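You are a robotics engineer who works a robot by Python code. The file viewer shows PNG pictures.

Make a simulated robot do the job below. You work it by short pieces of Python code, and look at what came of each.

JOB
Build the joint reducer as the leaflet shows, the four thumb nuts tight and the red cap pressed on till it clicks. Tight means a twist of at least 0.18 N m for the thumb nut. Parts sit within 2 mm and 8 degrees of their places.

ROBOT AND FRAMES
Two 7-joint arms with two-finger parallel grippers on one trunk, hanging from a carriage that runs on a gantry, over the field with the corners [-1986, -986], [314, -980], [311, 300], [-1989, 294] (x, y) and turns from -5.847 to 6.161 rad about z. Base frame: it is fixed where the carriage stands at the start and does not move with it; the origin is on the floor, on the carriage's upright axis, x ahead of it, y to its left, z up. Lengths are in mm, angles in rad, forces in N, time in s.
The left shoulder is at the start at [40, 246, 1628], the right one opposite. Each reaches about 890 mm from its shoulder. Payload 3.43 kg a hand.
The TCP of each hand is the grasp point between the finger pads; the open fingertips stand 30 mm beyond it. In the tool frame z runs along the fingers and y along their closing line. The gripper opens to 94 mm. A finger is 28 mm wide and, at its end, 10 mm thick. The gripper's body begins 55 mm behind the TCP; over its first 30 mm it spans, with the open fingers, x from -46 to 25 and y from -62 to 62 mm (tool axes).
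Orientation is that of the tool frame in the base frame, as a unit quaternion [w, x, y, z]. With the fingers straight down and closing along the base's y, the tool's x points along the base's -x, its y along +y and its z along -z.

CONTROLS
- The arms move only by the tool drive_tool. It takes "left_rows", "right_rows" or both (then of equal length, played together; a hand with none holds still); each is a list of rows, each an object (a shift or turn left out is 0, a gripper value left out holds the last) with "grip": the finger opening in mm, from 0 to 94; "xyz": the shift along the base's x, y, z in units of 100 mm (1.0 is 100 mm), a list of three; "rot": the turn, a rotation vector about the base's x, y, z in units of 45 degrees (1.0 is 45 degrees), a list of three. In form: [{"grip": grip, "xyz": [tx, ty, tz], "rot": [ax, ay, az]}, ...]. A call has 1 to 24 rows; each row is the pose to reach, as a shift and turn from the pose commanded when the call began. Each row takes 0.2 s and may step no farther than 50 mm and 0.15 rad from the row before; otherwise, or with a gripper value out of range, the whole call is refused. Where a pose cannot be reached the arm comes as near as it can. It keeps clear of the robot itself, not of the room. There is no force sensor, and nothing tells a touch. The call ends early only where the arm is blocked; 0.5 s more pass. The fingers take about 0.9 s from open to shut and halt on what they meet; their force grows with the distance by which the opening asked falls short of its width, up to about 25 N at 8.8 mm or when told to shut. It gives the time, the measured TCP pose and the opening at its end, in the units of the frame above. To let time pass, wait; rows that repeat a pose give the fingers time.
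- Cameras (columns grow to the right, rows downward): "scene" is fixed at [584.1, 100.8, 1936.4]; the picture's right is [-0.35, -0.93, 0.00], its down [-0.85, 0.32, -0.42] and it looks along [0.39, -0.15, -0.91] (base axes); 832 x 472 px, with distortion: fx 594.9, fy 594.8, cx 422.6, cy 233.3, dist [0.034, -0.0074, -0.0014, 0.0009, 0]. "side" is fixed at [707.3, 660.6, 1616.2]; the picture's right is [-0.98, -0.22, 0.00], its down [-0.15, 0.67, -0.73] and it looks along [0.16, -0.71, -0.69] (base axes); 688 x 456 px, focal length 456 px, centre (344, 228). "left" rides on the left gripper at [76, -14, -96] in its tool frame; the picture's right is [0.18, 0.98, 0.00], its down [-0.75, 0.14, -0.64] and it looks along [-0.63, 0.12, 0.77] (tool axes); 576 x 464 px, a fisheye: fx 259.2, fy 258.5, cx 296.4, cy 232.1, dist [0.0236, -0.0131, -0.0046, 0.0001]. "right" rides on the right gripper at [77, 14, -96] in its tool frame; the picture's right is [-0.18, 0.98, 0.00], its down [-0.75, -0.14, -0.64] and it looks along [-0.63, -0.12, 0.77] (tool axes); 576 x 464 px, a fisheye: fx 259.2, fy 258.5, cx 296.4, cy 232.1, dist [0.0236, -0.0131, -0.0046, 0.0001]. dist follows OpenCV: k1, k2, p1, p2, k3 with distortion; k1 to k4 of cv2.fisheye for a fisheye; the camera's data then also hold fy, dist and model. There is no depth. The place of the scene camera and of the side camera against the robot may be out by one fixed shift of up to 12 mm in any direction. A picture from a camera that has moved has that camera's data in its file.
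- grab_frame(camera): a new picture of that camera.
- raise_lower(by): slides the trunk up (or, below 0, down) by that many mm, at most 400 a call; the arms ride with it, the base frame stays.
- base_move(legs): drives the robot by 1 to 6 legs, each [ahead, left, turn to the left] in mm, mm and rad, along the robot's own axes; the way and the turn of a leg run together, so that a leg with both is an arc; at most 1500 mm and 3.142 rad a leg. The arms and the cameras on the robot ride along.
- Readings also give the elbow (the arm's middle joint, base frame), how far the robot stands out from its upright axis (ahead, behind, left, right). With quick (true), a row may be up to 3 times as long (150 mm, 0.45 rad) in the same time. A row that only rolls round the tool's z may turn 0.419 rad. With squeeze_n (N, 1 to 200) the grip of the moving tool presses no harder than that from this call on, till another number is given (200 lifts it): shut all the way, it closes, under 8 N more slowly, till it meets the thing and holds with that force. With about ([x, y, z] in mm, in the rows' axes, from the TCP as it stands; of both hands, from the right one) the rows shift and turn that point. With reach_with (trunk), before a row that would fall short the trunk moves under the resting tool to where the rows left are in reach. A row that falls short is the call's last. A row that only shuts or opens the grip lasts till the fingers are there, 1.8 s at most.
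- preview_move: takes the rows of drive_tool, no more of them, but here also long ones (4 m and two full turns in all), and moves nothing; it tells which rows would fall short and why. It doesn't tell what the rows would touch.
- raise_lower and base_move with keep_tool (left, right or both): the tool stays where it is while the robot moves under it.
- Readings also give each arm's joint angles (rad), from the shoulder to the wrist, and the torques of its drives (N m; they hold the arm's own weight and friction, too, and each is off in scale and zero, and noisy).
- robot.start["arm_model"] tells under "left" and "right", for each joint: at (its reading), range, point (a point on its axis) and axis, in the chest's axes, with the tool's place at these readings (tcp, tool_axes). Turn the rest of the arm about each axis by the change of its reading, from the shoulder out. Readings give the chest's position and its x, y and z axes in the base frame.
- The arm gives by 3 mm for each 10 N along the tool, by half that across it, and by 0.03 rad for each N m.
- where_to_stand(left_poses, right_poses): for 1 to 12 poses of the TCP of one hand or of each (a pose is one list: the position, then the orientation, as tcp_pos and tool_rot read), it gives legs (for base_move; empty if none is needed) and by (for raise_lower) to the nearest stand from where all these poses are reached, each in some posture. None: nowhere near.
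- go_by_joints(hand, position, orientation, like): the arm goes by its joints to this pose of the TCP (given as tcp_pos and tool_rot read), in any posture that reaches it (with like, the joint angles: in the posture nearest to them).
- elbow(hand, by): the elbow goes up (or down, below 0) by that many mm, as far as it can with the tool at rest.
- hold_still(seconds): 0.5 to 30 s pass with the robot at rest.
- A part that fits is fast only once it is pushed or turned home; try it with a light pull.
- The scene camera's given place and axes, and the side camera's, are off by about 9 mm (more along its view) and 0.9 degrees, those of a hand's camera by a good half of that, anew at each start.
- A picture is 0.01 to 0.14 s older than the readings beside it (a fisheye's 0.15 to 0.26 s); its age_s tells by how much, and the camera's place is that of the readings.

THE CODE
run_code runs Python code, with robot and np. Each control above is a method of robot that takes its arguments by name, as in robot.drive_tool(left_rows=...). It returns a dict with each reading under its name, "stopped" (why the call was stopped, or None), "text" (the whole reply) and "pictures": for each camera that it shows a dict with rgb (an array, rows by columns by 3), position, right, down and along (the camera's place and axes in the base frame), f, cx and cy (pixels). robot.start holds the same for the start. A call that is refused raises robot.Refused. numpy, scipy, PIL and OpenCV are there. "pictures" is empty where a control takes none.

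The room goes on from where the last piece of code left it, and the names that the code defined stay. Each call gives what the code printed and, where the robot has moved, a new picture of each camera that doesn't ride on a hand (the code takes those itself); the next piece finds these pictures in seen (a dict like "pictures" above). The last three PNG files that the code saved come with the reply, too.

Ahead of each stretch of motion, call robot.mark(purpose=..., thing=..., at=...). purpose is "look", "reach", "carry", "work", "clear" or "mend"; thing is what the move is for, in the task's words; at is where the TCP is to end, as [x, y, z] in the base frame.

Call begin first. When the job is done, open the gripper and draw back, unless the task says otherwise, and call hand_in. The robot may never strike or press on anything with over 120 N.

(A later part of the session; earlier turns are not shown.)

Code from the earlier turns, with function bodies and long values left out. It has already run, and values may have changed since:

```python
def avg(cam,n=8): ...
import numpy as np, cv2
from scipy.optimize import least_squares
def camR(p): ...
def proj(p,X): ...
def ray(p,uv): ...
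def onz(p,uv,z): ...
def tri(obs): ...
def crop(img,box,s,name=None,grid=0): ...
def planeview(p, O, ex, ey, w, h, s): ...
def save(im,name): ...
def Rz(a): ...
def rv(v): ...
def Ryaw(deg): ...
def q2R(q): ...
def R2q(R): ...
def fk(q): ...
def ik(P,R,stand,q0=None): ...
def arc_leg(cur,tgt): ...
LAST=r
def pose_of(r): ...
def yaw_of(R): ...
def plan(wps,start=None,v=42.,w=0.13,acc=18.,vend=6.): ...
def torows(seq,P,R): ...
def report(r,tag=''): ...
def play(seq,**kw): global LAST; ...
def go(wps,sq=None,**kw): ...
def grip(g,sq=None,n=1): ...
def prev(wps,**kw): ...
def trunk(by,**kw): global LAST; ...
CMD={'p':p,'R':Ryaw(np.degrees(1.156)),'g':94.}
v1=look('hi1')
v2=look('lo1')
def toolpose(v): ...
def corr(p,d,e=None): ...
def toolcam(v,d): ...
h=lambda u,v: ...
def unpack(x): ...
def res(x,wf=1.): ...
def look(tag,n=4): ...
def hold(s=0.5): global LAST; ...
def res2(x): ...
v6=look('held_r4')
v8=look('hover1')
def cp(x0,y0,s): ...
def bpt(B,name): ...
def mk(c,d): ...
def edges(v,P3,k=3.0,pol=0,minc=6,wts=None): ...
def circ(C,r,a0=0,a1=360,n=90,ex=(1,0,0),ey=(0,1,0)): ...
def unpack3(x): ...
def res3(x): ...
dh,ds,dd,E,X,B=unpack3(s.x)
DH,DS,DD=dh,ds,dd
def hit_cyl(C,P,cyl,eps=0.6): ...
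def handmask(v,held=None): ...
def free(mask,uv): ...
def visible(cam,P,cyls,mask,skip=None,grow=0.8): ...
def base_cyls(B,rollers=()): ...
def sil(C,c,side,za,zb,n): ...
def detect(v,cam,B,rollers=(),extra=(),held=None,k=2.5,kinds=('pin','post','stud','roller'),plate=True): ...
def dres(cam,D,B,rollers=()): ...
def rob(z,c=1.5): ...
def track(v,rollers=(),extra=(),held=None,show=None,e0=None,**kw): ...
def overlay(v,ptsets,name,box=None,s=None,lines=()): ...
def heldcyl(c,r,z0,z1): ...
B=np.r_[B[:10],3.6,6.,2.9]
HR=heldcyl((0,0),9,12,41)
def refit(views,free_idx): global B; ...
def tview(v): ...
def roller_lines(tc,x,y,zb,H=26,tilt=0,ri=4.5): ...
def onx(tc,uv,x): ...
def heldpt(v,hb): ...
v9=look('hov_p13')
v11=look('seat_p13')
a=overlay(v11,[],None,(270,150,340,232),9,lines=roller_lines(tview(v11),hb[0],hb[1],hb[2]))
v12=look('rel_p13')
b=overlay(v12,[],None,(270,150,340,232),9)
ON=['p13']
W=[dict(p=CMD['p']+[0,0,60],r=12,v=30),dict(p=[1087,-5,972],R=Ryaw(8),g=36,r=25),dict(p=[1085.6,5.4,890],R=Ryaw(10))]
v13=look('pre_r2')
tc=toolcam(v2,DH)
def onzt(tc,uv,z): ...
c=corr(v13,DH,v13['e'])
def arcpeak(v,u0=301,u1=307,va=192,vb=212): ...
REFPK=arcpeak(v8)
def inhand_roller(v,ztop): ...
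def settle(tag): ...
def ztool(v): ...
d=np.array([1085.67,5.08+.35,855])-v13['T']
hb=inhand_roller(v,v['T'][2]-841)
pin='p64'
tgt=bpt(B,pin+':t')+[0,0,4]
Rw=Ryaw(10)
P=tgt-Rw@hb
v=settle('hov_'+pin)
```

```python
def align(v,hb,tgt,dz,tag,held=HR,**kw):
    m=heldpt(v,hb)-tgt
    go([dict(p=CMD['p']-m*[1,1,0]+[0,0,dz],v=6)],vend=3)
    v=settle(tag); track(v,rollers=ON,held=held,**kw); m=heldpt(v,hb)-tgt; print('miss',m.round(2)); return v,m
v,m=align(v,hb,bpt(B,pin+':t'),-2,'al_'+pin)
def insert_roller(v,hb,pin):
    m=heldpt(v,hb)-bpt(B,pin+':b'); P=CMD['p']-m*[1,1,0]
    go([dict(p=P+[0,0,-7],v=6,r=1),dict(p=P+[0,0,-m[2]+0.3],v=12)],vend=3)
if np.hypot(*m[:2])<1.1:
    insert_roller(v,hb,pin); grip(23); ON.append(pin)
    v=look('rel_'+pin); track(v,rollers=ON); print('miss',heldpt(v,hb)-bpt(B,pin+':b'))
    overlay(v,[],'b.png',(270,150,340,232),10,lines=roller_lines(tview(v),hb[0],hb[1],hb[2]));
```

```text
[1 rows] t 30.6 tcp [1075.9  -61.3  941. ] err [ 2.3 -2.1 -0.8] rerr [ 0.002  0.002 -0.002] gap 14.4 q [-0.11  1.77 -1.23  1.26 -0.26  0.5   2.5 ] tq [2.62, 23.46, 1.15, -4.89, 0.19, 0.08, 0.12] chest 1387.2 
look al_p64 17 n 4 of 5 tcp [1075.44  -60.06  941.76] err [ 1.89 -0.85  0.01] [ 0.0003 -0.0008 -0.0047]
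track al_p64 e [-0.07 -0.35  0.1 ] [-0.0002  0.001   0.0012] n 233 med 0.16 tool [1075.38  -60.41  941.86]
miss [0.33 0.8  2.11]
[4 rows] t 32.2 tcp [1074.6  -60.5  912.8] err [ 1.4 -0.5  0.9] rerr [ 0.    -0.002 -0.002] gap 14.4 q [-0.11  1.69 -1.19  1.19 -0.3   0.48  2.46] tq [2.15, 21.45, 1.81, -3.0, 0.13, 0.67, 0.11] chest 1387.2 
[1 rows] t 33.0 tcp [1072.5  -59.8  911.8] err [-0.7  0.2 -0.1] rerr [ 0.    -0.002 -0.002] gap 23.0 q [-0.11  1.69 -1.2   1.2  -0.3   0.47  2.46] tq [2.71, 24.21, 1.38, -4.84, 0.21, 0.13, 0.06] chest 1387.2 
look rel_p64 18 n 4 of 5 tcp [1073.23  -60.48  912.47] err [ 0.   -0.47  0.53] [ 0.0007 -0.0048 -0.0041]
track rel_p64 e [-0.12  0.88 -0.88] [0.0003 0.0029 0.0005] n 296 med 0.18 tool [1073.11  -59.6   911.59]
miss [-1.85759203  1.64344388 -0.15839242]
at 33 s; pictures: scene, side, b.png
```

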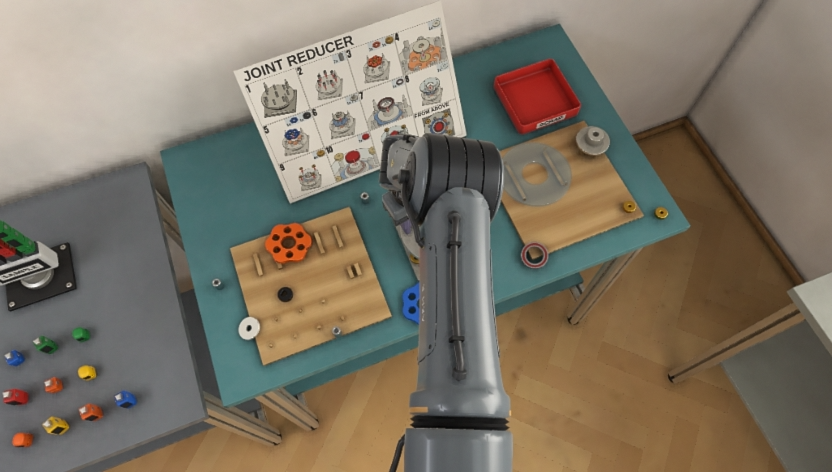

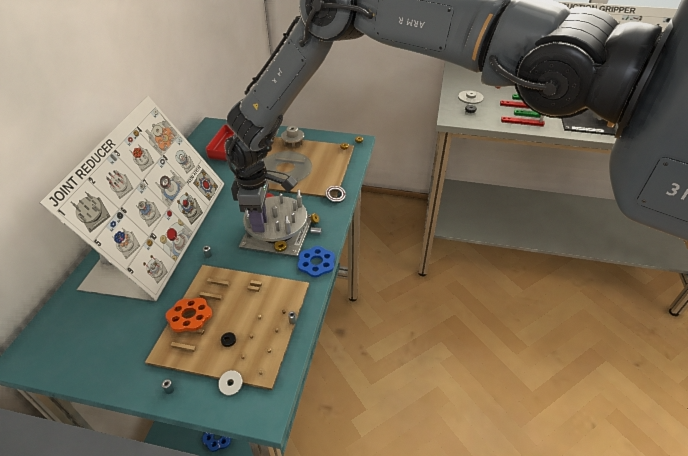

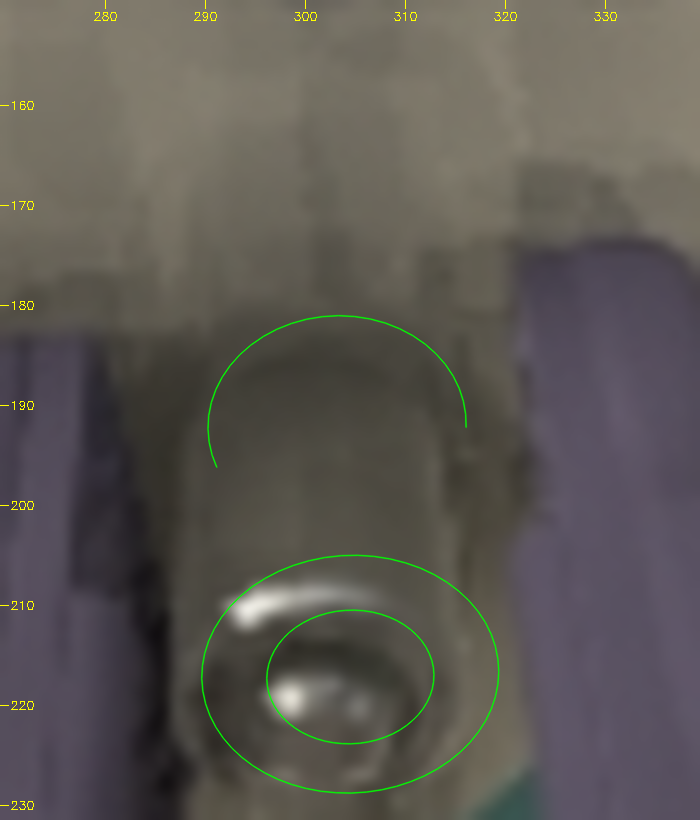

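```python
robot.mark(purpose='clear',thing='roller',at=(CMD['p']+[0,0,60]).tolist())
W=[dict(p=CMD['p']+[0,0,66],r=14,v=30),dict(p=[1192.8,5.2,988],R=Ryaw(12),g=34)]
prev(W)
robot.mark(purpose='reach',thing='roller',at=[1192.8,5.2,855])
go(W); va=look('over_r1')
trunk(-95)
v=settle('pre_r1'); crop(v['rgb'],(0,0,576,464),2,'a.png'); crop(va['rgb'],(0,0,576,464),2,'b.png');
```

```text
7 rows: every row is in reach
[7 rows] t 36.8 tcp [1193.1    5.3  988.9] err [0.3 0.1 0.9] rerr [ 0.     0.    -0.001] gap 34.0 q [ 1.09  1.22 -2.24  0.27 -0.83  0.96  2.02] tq [8.33, 12.27, -0.1, -7.15, 0.16, 0.01, 0.04] chest 1388.2 
look over_r1 19 n 4 of 5 tcp [1193.81    6.04  989.33] err [1.01 0.84 1.33] [-0.0007 -0.0017 -0.0049]
trunk t 38.5 tcp [1193.4    6.4  894.3] err [0.6 1.2 1.3] rerr [ 0.    -0.002 -0.003] gap 34.0 q [ 1.08  1.22 -2.24  0.26 -0.83  0.96  2.03] tq [7.57, 11.61, -0.13, -7.14, 0.29, -0.02, 0.12] chest 1295.9 
look pre_r1 20 n 4 of 5 tcp [1194.59    5.95  893.36] err [1.79 0.75 0.36] [ 0.0009 -0.0045 -0.0042]
at 39 s; pictures: scene, side, a.png, b.png
```

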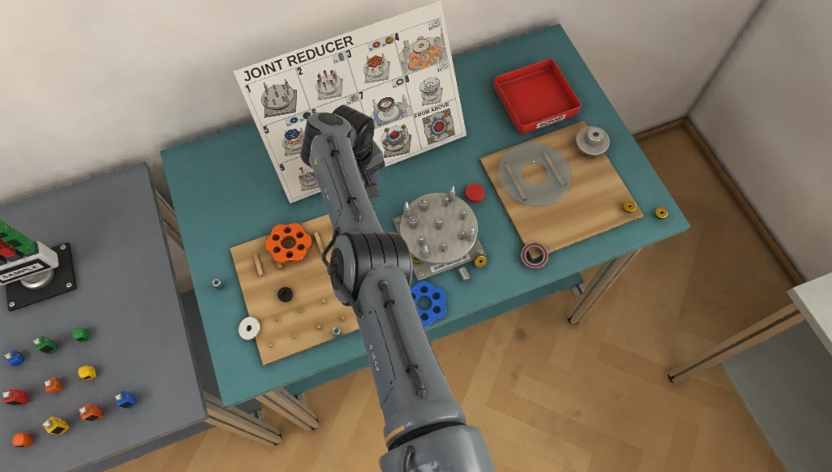

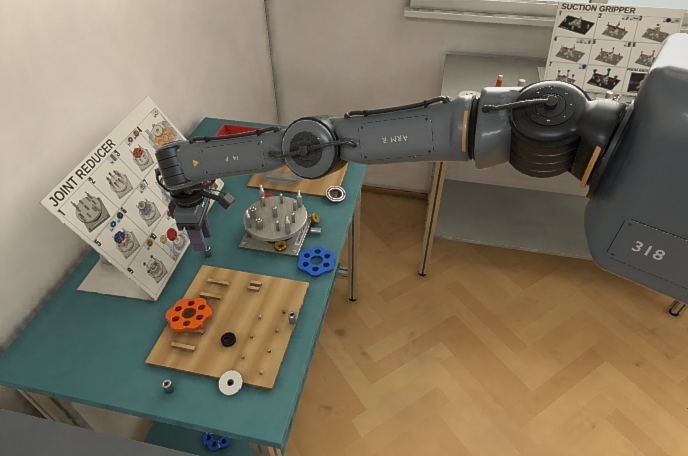

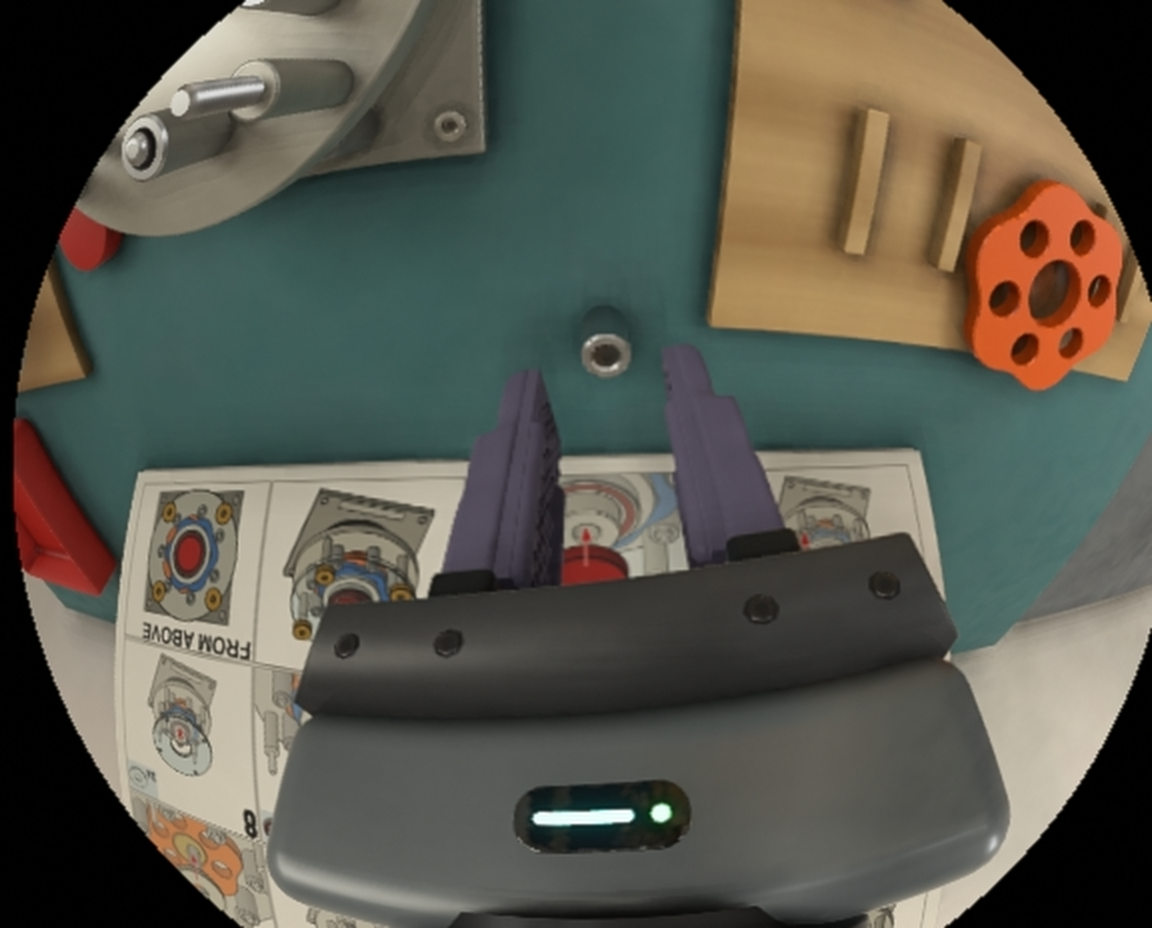

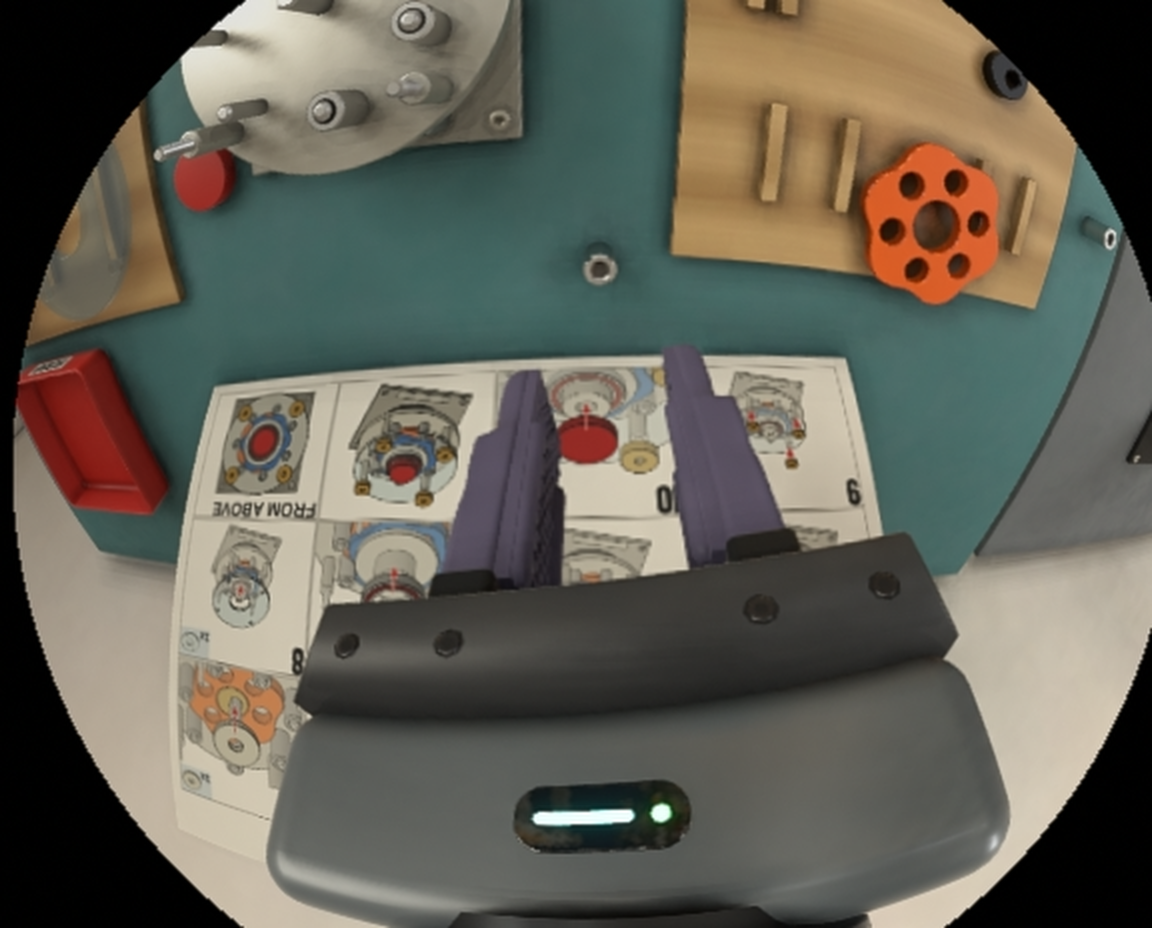

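```python
vr1=v
def ring_center(v,cam,C0,z,r=4.6,k=3):
    C=np.array([C0[0],C0[1],z],float)
    for kk in (k,2):
        uv,ok,st=edges(cam,circ(C,r,n=40),k=kk,minc=6,wts=(.4,.3,.3),pol=1 if False else 0)
        Q=onz(cam,uv[ok],z)
        s=least_squares(lambda x:np.hypot(Q[:,0]-x[0],Q[:,1]-x[1])-x[2],[C[0],C[1],r],loss='cauchy',f_scale=.25); C[:2]=s.x[:2]; r=s.x[2]
    return C,r
cam=corr(v,DH); C,r_=ring_center(v,cam,onz(cam,h(606,355),841),841); print(C,r_,onz(cam,h(606,355),841))
d=C+[0,.35,14]-v['tcp']; print(d)
prev([dict(p=CMD['p']+d)])
TL,TR,BL,BR=[X[k] for k in('leafTL','leafTR','leafBL','leafBR')]
Lex=(TR-TL+BR-BL); Lex/=np.linalg.norm(Lex); Ley=(BL-TL+BR-TR); Ley/=np.linalg.norm(Ley); LO=(TL+TR+BL+BR)/4
save(planeview(corr(va,DH),LO,Lex,Ley,430,310,3.5),'a.png')
a=planeview(cam,LO+Lex*150+Ley*100,Lex,Ley,100,100,7); b=planeview(corr(va,DH),LO+Lex*150+Ley*-78,Lex,Ley,100,100,7); save(np.hstack([a,b]),'b.png')
save(planeview(corr(v1,DH),LO,Lex,Ley,430,310,3.5),'c.png')
```

```text
[1192.41920825    5.84634831  841.        ] 4.350449149520796 [1192.41894303    5.86976862  841.        ]
[ -2.16754585   0.24403669 -38.35538894]
3 rows: every row is in reach
at 39 s; pictures: scene, side, a.png, b.png, c.png
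```

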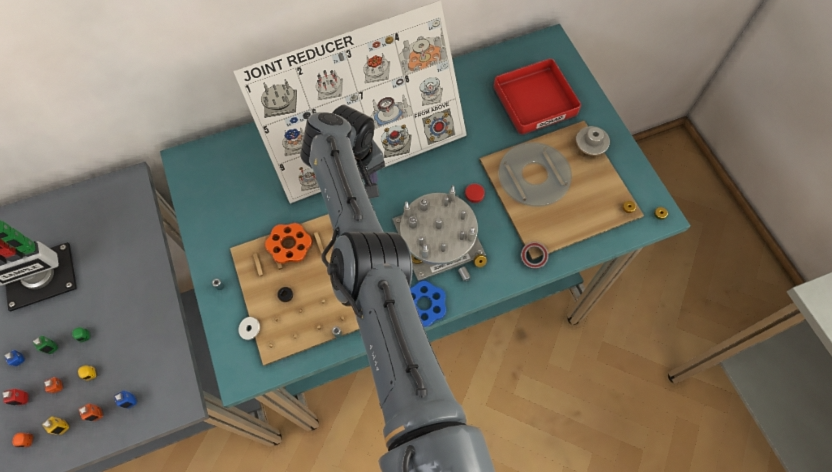

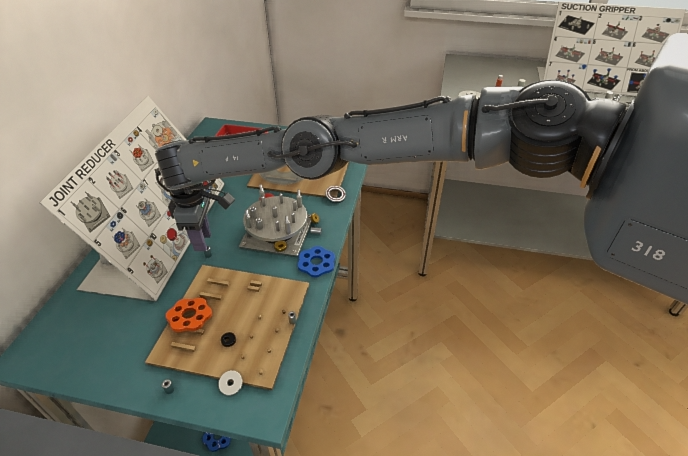

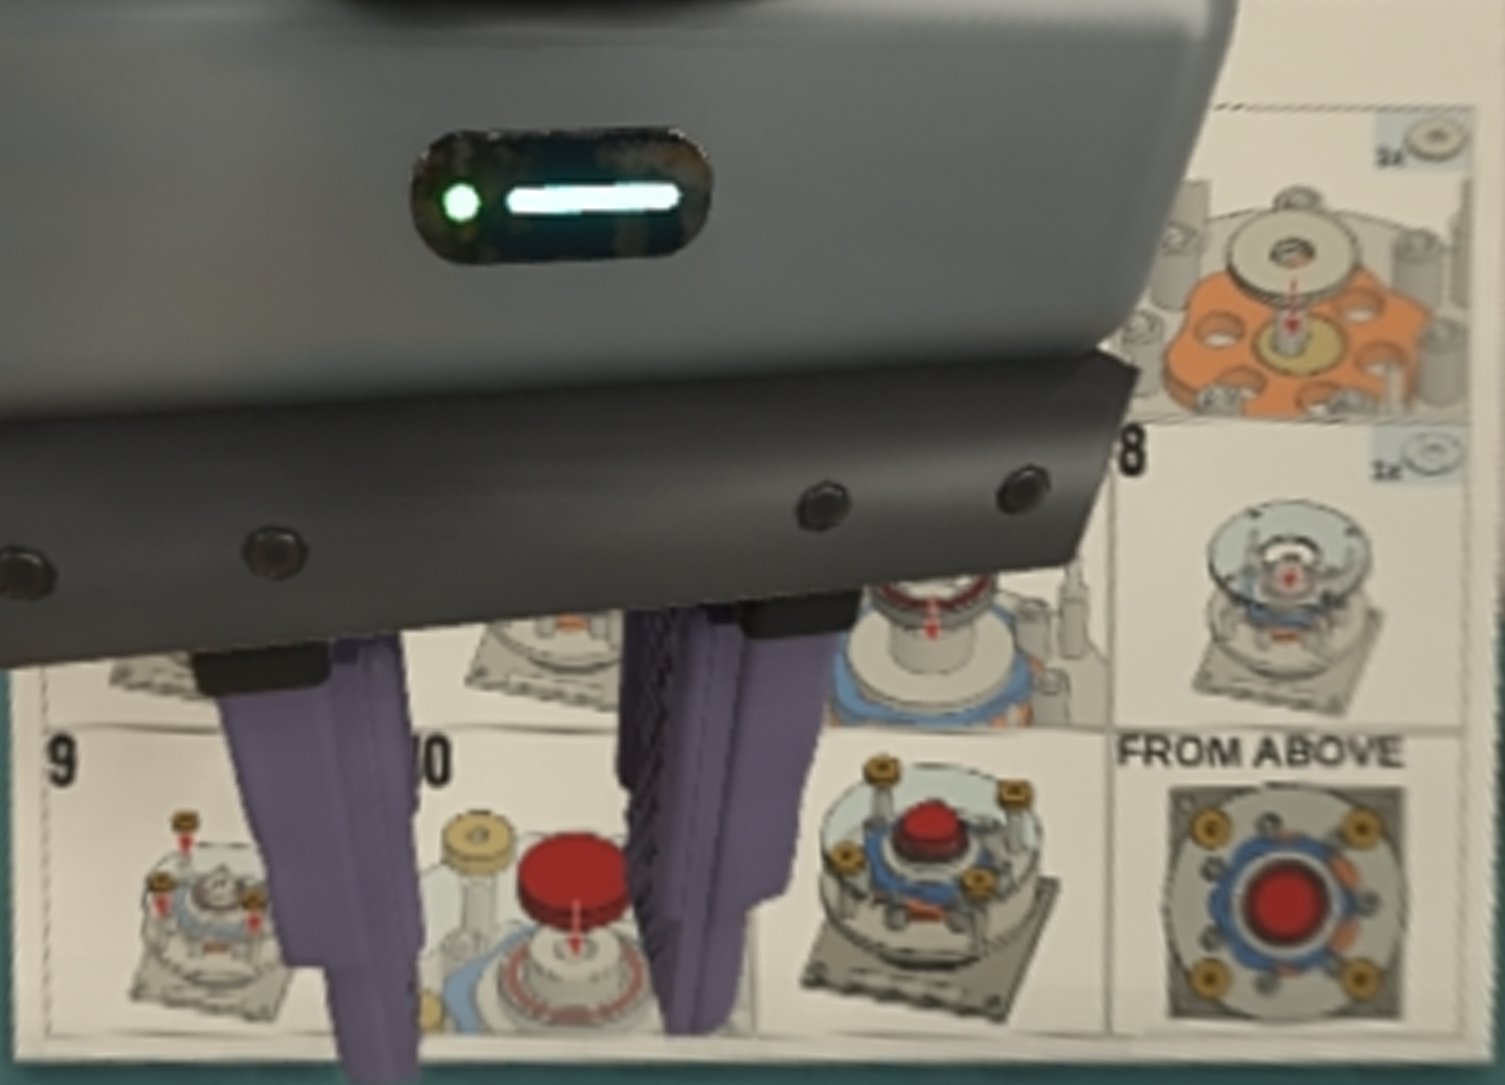

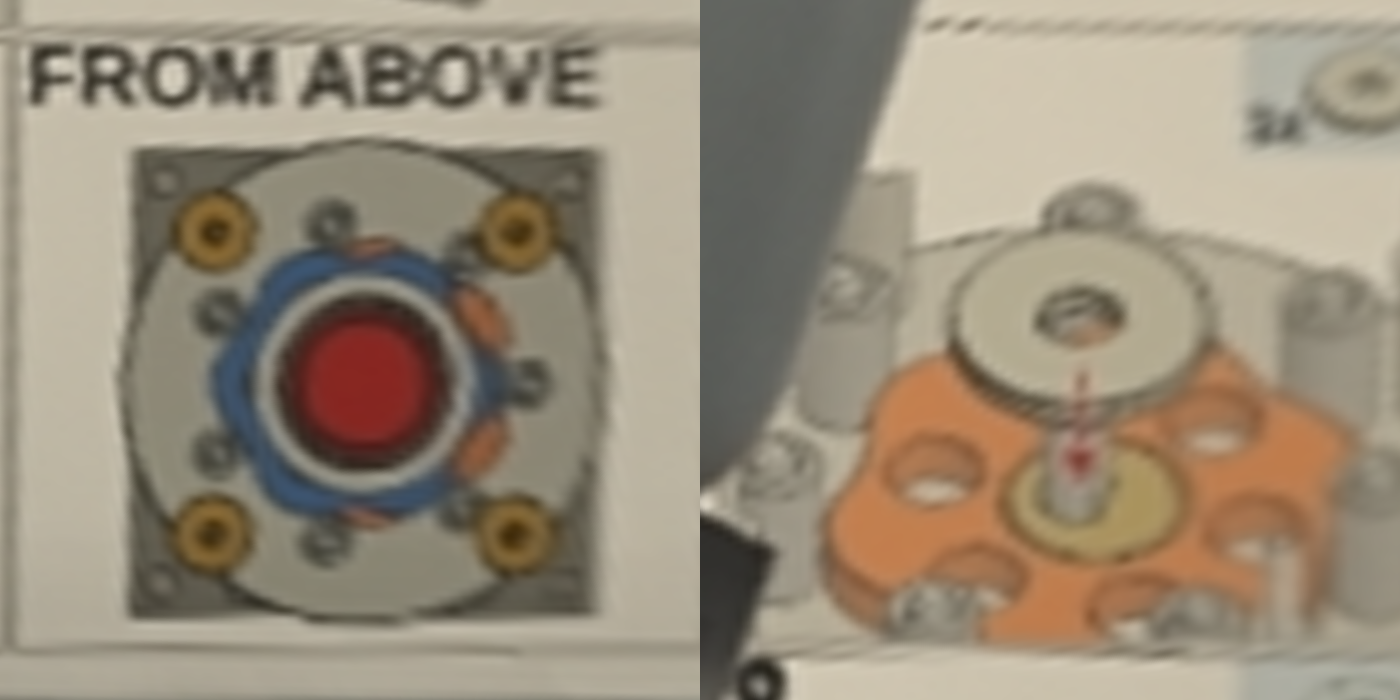

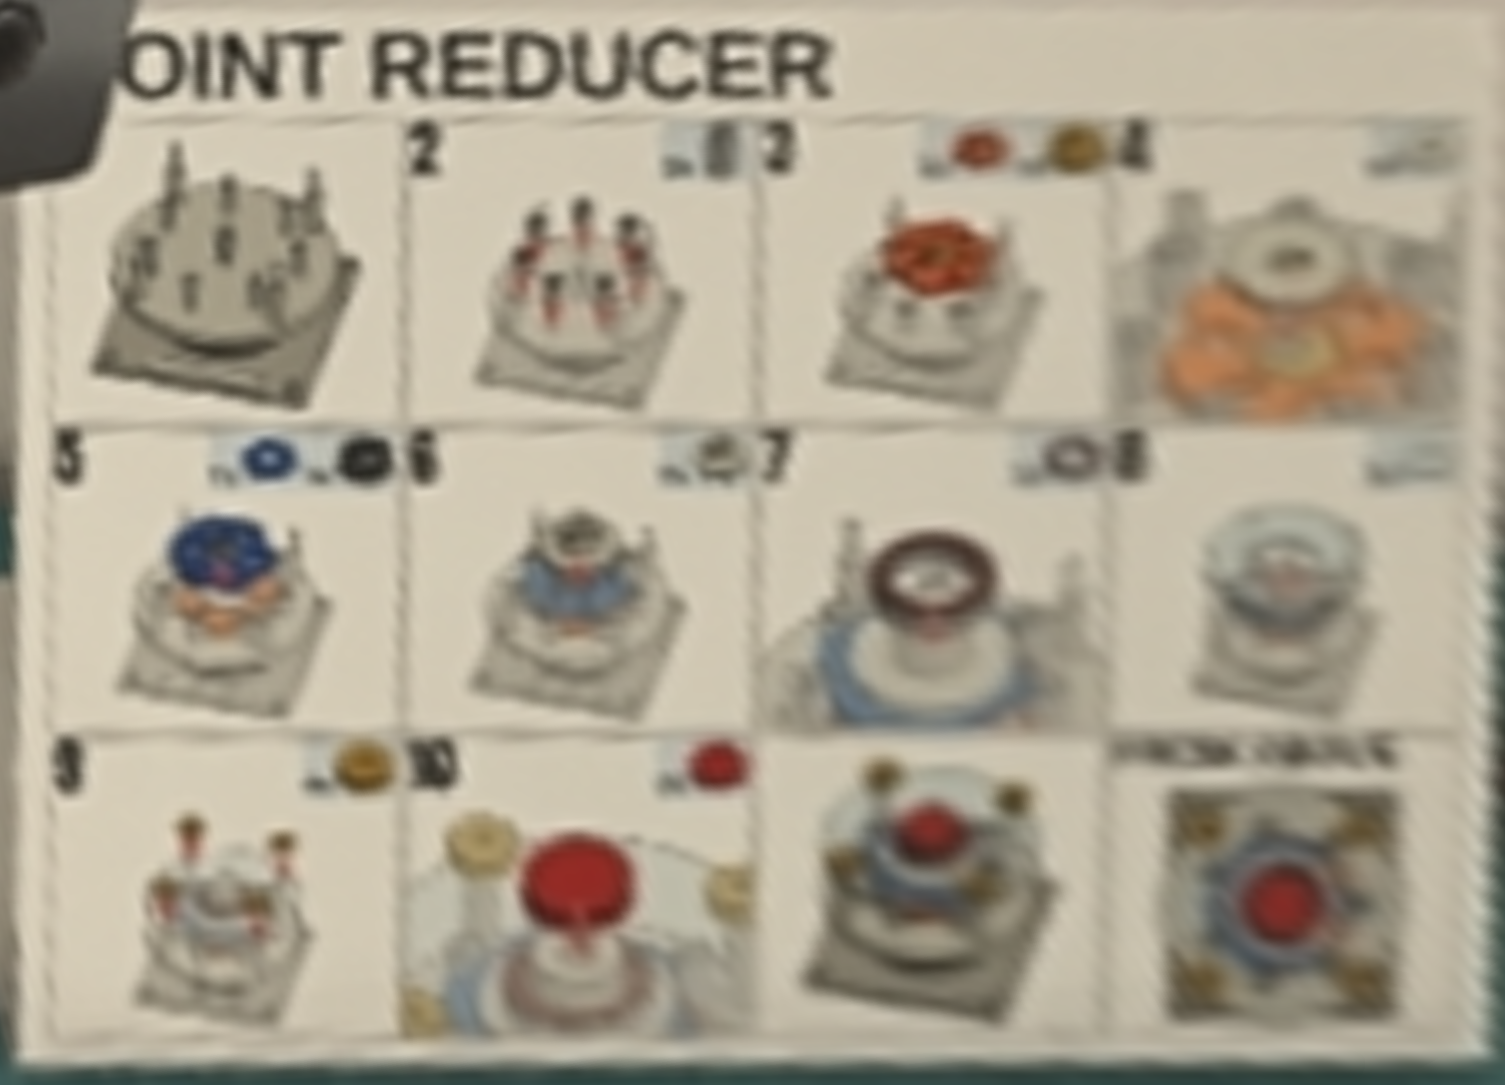

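```python
go([dict(p=CMD['p']+d*[1,1,.4],r=5,g=32),dict(p=CMD['p']+d,v=18)])
grip(0)
v=look('held_r1'); zt=ztool(v); print(zt)
hb=inhand_roller(v,zt-841); print(hb)
pin='p116'; tgt=bpt(B,pin+':t')+[0,0,3.5]; Rw=Ryaw(10); P=tgt-Rw@hb
robot.mark(purpose='carry',thing='roller',at=(P-[0,0,32]).tolist())
W=[dict(p=CMD['p']+[-4,0,70],r=30),dict(p=[1135,-20,980],r=40),dict(p=P+[0,0,36],R=Rw,r=15),dict(p=P,v=16)]
prev(W); go(W)
v=settle('hov_'+pin); track(v,rollers=ON,held=HR,show='a.png'); print('miss',heldpt(v,hb)-tgt,arcpeak(v))
overlay(v,[],'b.png',(270,150,340,232),10,lines=roller_lines(tview(v),hb[0],hb[1],hb[2]));
```

```text
[3 rows] t 40.9 tcp [1193.     6.1  855.2] err [2.4 0.7 0.6] rerr [-0.004  0.004 -0.005] gap 31.8 q [ 0.92  1.18 -2.23  0.25 -0.56  1.01  2.27] tq [8.38, 15.54, -0.21, -7.37, 0.14, -0.02, 0.04] chest 1295.8 
[1 rows] t 41.7 tcp [1193.1    6.   855.4] err [2.5 0.6 0.8] rerr [-0.004  0.004 -0.005] gap 14.7 q [ 0.92  1.18 -2.23  0.24 -0.56  1.01  2.27] tq [7.74, 14.94, -0.19, -7.46, 0.23, 0.1, 0.05] chest 1295.8 
look held_r1 21 n 4 of 5 tcp [1191.84    4.51  855.11] err [ 1.21 -0.94  0.46] [-0.0034  0.0011 -0.0058]
855.0502973523159
[-0.70739559 -0.35       40.05029735]
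10 rows: every row is in reach
[10 rows] t 44.1 tcp [1030.7  -62.5  942.5] err [ 0.  -1.3 -1.2] rerr [-0.003  0.006  0.002] gap 14.9 q [ 1.22  2.06 -1.75  1.51 -1.09  0.19  2.04] tq [-1.28, 8.57, 7.96, -1.38, 0.19, -0.09, 0.17] chest 1293.7 
look hov_p116 22 n 4 of 5 tcp [1030.78  -61.3   943.89] err [ 0.13 -0.14  0.2 ] [-0.0013  0.004   0.0005]
track hov_p116 e [ 1.11 -1.39 -0.07] [-0.0009 -0.001   0.0003] n 229 med 0.21 tool [1031.89  -62.7   943.81]
miss [ 1.11398661 -1.61750183  0.12253787] 203.68758331011
at 45 s; pictures: scene, side, a.png, b.png
```

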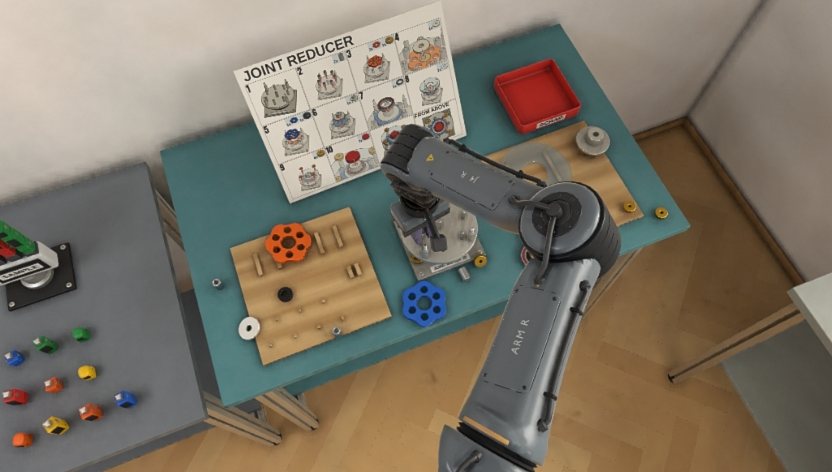

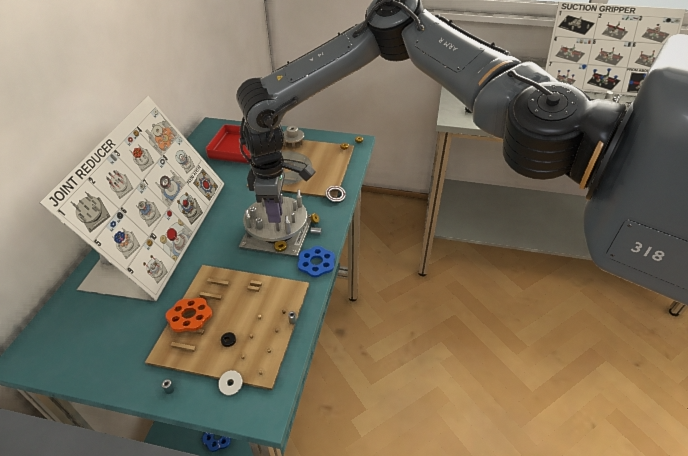

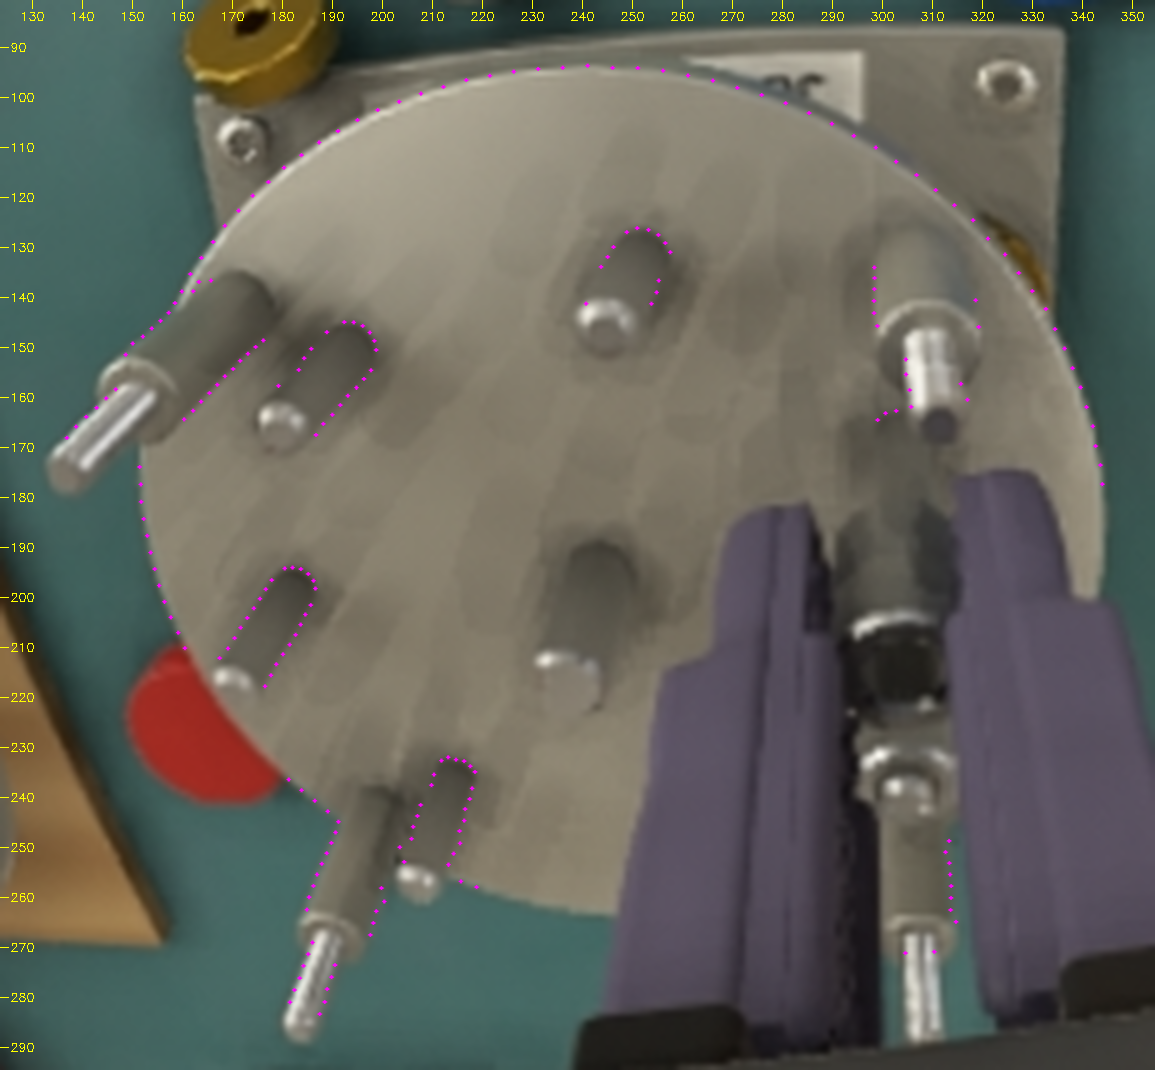

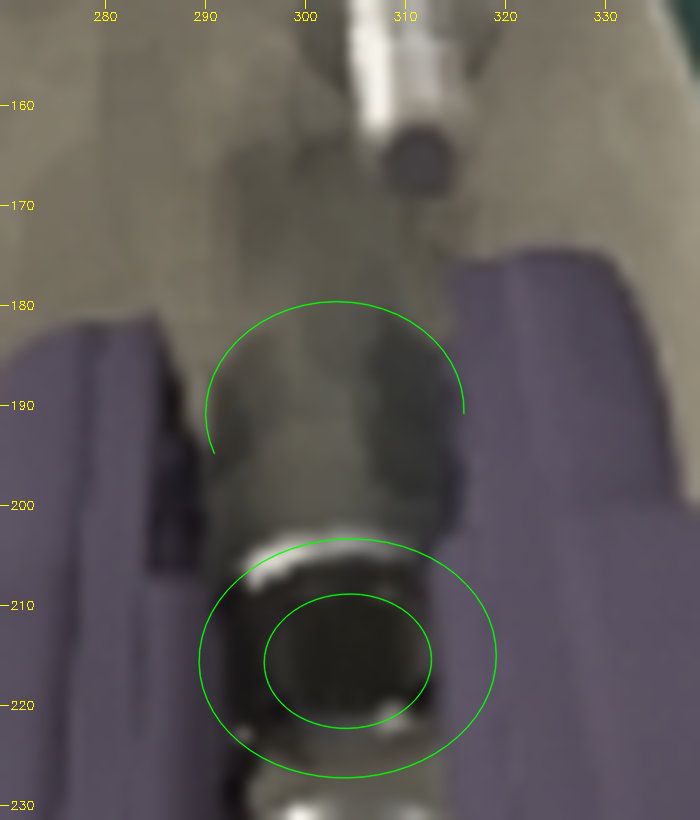

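```python
def align(v,hb,tgt,dz,tag,held=HR,gain=0.8,**kw):
    m=heldpt(v,hb)-tgt
    go([dict(p=CMD['p']-gain*m*[1,1,0]+[0,0,dz],v=6)],vend=3)
    v=settle(tag); track(v,rollers=ON,held=held,**kw); m=heldpt(v,hb)-tgt; print('miss',m.round(2)); return v,m
def finish_roller(v,hb,pin):
    insert_roller(v,hb,pin); grip(23); ON.append(pin)
    v=look('rel_'+pin); track(v,rollers=ON); print('miss',heldpt(v,hb)-bpt(B,pin+':b'))
    overlay(v,[],'b.png',(270,150,340,232),10,lines=roller_lines(tview(v),hb[0],hb[1],hb[2])); return v
v,m=align(v,hb,bpt(B,pin+':t'),-2,'al_'+pin)
if np.hypot(*m[:2])<1.1: v=finish_roller(v,hb,pin)
```

```text
[1 rows] t 45.1 tcp [1030.8  -60.9  941.2] err [ 1.  -1.  -0.5] rerr [-0.003  0.006  0.002] gap 14.9 q [ 1.22  2.05 -1.75  1.51 -1.09  0.19  2.04] tq [-1.01, 8.48, 7.52, -1.38, 0.25, -0.04, 0.1] chest 1293.6 
look al_p116 23 n 4 of 5 tcp [1030.29  -60.93  941.56] err [ 0.53 -1.06 -0.13] [ 0.0001  0.0019 -0.0002]
track al_p116 e [ 0.99 -0.53  0.29] [-0.0013  0.      0.001 ] n 236 med 0.19 tool [1031.28  -61.46  941.85]
miss [ 0.55 -0.34  1.66]
[4 rows] t 46.7 tcp [1030.7  -60.7  913.1] err [ 1.5 -1.2  0.8] rerr [0.    0.    0.002] gap 14.9 q [ 1.24  2.02 -1.85  1.49 -1.    0.19  2.06] tq [-1.58, 7.52, 6.38, -0.92, -0.29, 0.42, 0.11] chest 1293.7 
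[1 rows] t 47.6 tcp [1028.7  -62.3  911.7] err [-0.5 -2.8 -0.6] rerr [0.    0.    0.002] gap 22.8 q [ 1.24  2.02 -1.86  1.49 -1.    0.19  2.06] tq [-1.67, 7.54, 7.05, -1.89, 0.17, 0.14, 0.07] chest 1293.7 
look rel_p116 24 n 4 of 5 tcp [1029.68  -61.44  912.49] err [ 0.47 -1.9   0.16] [-0.0013 -0.0011  0.0014]
track rel_p116 e [-0.52 -0.3  -0.81] [-0.0001  0.0013  0.    ] n 245 med 0.16 tool [1029.16  -61.74  911.68]
miss [-1.50086809 -0.62430979 -0.5076049 ]
at 48 s; pictures: scene, side, b.png
```

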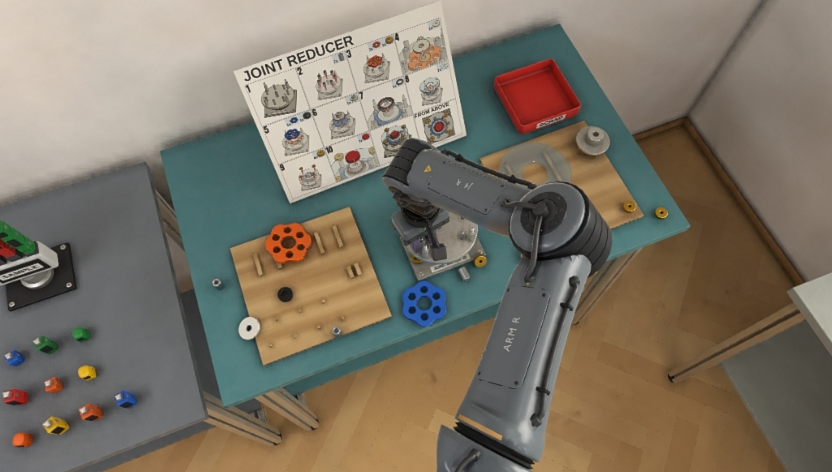

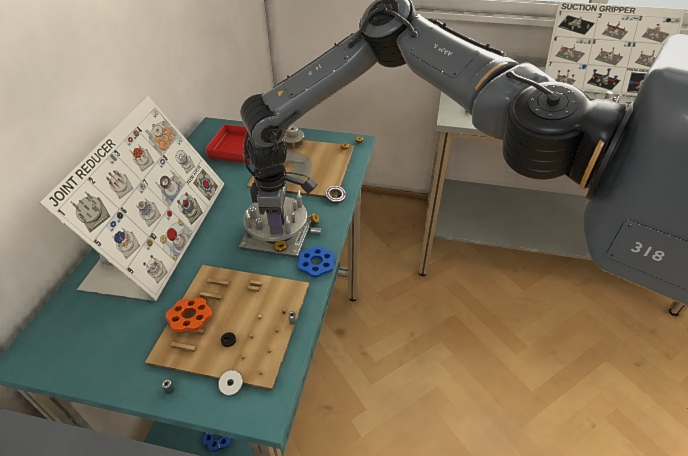

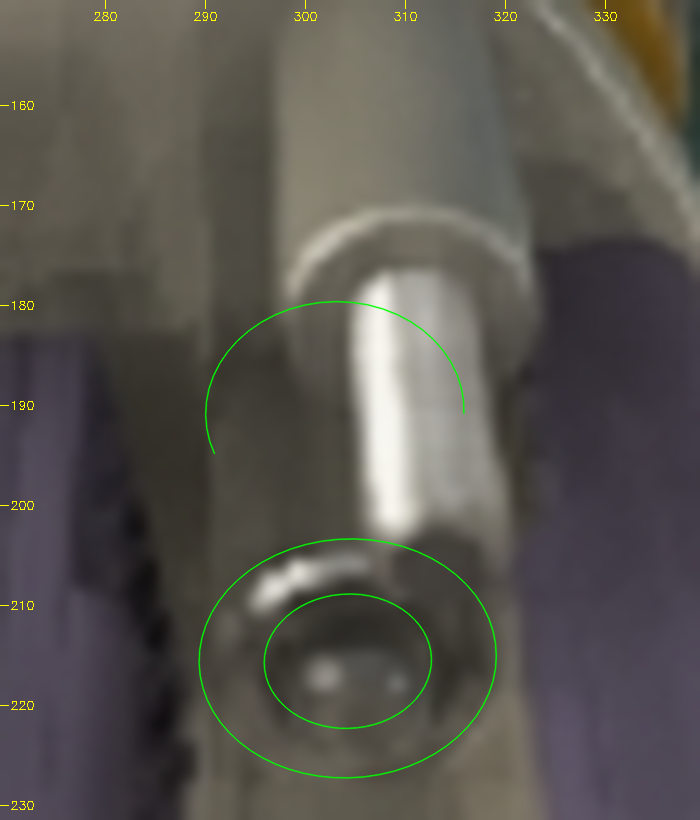

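```python
def insert_roller(v,hb,pin):
    m=heldpt(v,hb)-bpt(B,pin+':b'); P=CMD['p']-0.4*m*[1,1,0]
    go([dict(p=P+[0,0,-7],v=6,r=1),dict(p=P+[0,0,-m[2]+0.6],v=12)],vend=3)
robot.mark(purpose='reach',thing='roller',at=[1115.6,346,855])
Rw=Ryaw(75); P=np.array([1115.6,342.4,892])-Rw@[3.5,-.35,0]
W=[dict(p=CMD['p']+[0,0,62],r=14,v=30),dict(p=[1105,300,950],R=Ryaw(68),g=36,r=50),dict(p=P,R=Rw)]
prev(W); go(W)
v=settle('pre_r3'); crop(v['rgb'],(0,0,576,464),2,'a.png')
cam=corr(v,DH); C,r_=ring_center(v,cam,[1115.6,342.4],841); print(C,r_)
```

```text
14 rows: every row is in reach
[14 rows] t 50.8 tcp [1115.2  344.9  895.3] err [-1.  -1.   3.3] rerr [0.006 0.005 0.001] gap 35.6 q [ 1.35  0.77 -2.02  0.3  -1.21  0.51  1.08] tq [18.07, 4.13, 1.25, -3.58, 0.26, -0.04, 0.14] chest 1295.0 
look pre_r3 25 n 4 of 5 tcp [1116.37  344.51  893.68] err [ 0.2  -1.36  1.68] [ 0.0064  0.002  -0.0024]
[1114.80942198  343.10035811  841.        ] 4.480719671072274
at 51 s; pictures: scene, side, a.png
```

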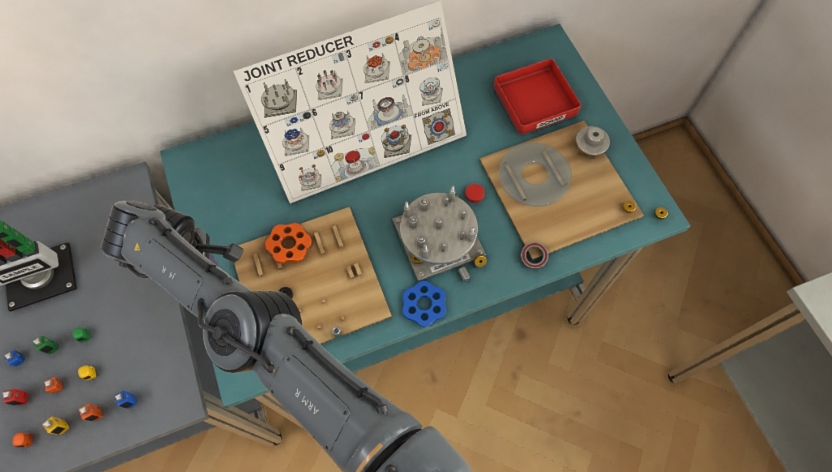

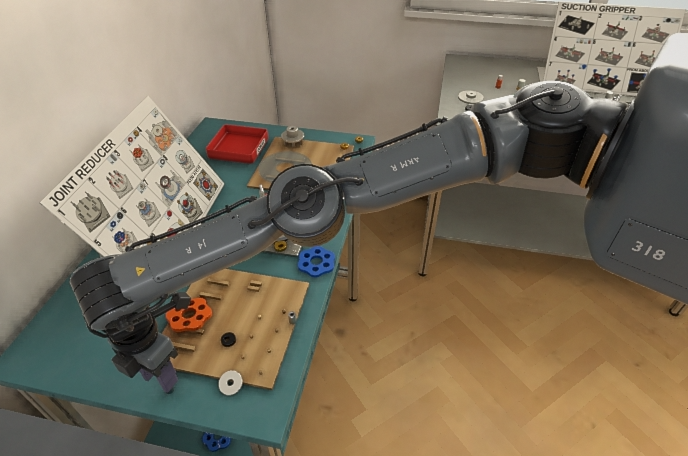

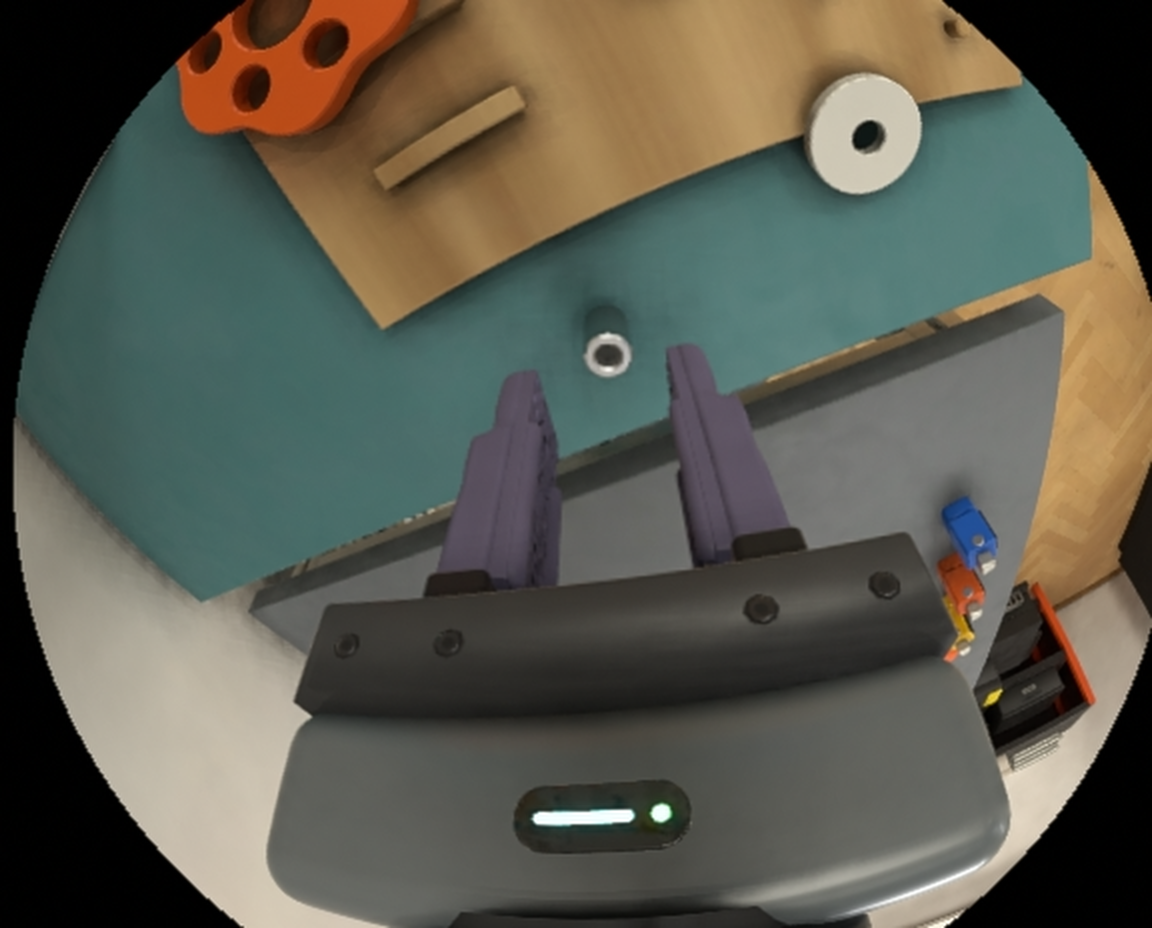

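```python
def pick_standing(v,C,ztop,off=0.):
    P=np.array([C[0],C[1],ztop+14])-CMD['R']@[off,-.35,0]-0.5*(v['tcp']-CMD['p']); d=P-CMD['p']
    W=[dict(p=CMD['p']+d*[1,1,.4],r=5,g=32),dict(p=P,v=18)]; prev(W); go(W); grip(0)
    v=look('held'); zt=ztool(v); hb=inhand_roller(v,zt-ztop); print('hb',hb); return v,hb
v,hb=pick_standing(v,C,841,3.5)
pin='p-39'; tgt=bpt(B,pin+':t')+[0,0,3.5]; Rw=Ryaw(116.6); P=tgt-Rw@hb
robot.mark(purpose='carry',thing='roller',at=(P-[0,0,32]).tolist())
W=[dict(p=CMD['p']+[-4,-4,75],r=40),dict(p=[1100,40,985],R=Ryaw(100),r=60),dict(p=P+[0,0,40],R=Rw,r=18),dict(p=P,v=16)]
prev(W); go(W)
HR2=heldcyl(hb,9,12,41)
v=settle('hov_'+pin); track(v,rollers=ON,held=HR2,show='a.png'); print('miss',heldpt(v,hb)-tgt,arcpeak(v))
overlay(v,[],'b.png',(270,150,340,232),10,lines=roller_lines(tview(v),hb[0],hb[1],hb[2])); crop(v['rgb'],(0,0,576,464),2,'c.png');
```

```text
3 rows: every row is in reach
[3 rows] t 52.4 tcp [1117.   345.4  853.7] err [ 1.7 -1.9 -0.5] rerr [ 0.005  0.004 -0.002] gap 31.6 q [ 1.28  0.71 -2.26  0.27 -0.98  0.74  1.3 ] tq [18.79, 5.12, 0.66, -6.24, 0.13, -0.01, 0.09] chest 1294.9 
[1 rows] t 53.4 tcp [1116.7  345.2  853.6] err [ 1.4 -2.1 -0.6] rerr [-0.    -0.003 -0.002] gap 14.6 q [ 1.28  0.71 -2.23  0.27 -1.    0.7   1.27] tq [18.6, 4.66, 0.54, -5.53, 0.21, 0.03, 0.11] chest 1294.9 
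look held 26 n 4 of 5 tcp [1115.67  346.63  855.06] err [ 0.39 -0.63  0.91] [-0.     -0.0049 -0.0014]
hb [ 2.08578006 -0.35       39.27405612]
17 rows: every row is in reach
[17 rows] t 57.2 tcp [1094.7 -138.3  943.5] err [1.2 0.5 0.6] rerr [-0.005  0.003 -0.003] gap 14.6 q [ 1.13  1.91 -1.83  1.05 -1.04  0.44 -0.06] tq [-0.86, 11.38, 5.26, -3.47, 0.24, -0.1, 0.17] chest 1294.7 
look hov_p-39 27 n 4 of 5 tcp [1093.41 -138.7   944.37] err [-0.13  0.12  1.45] [-0.0011  0.0022 -0.0055]
track hov_p-39 e [ 2.82 -1.74 -0.28] [-0.0014  0.0023 -0.0012] n 193 med 0.17 tool [1096.23 -140.44  944.08]
miss [ 2.50264223 -1.71991548  1.16852522] 200.6706794136847
at 58 s; pictures: scene, side, a.png, b.png, c.png
```

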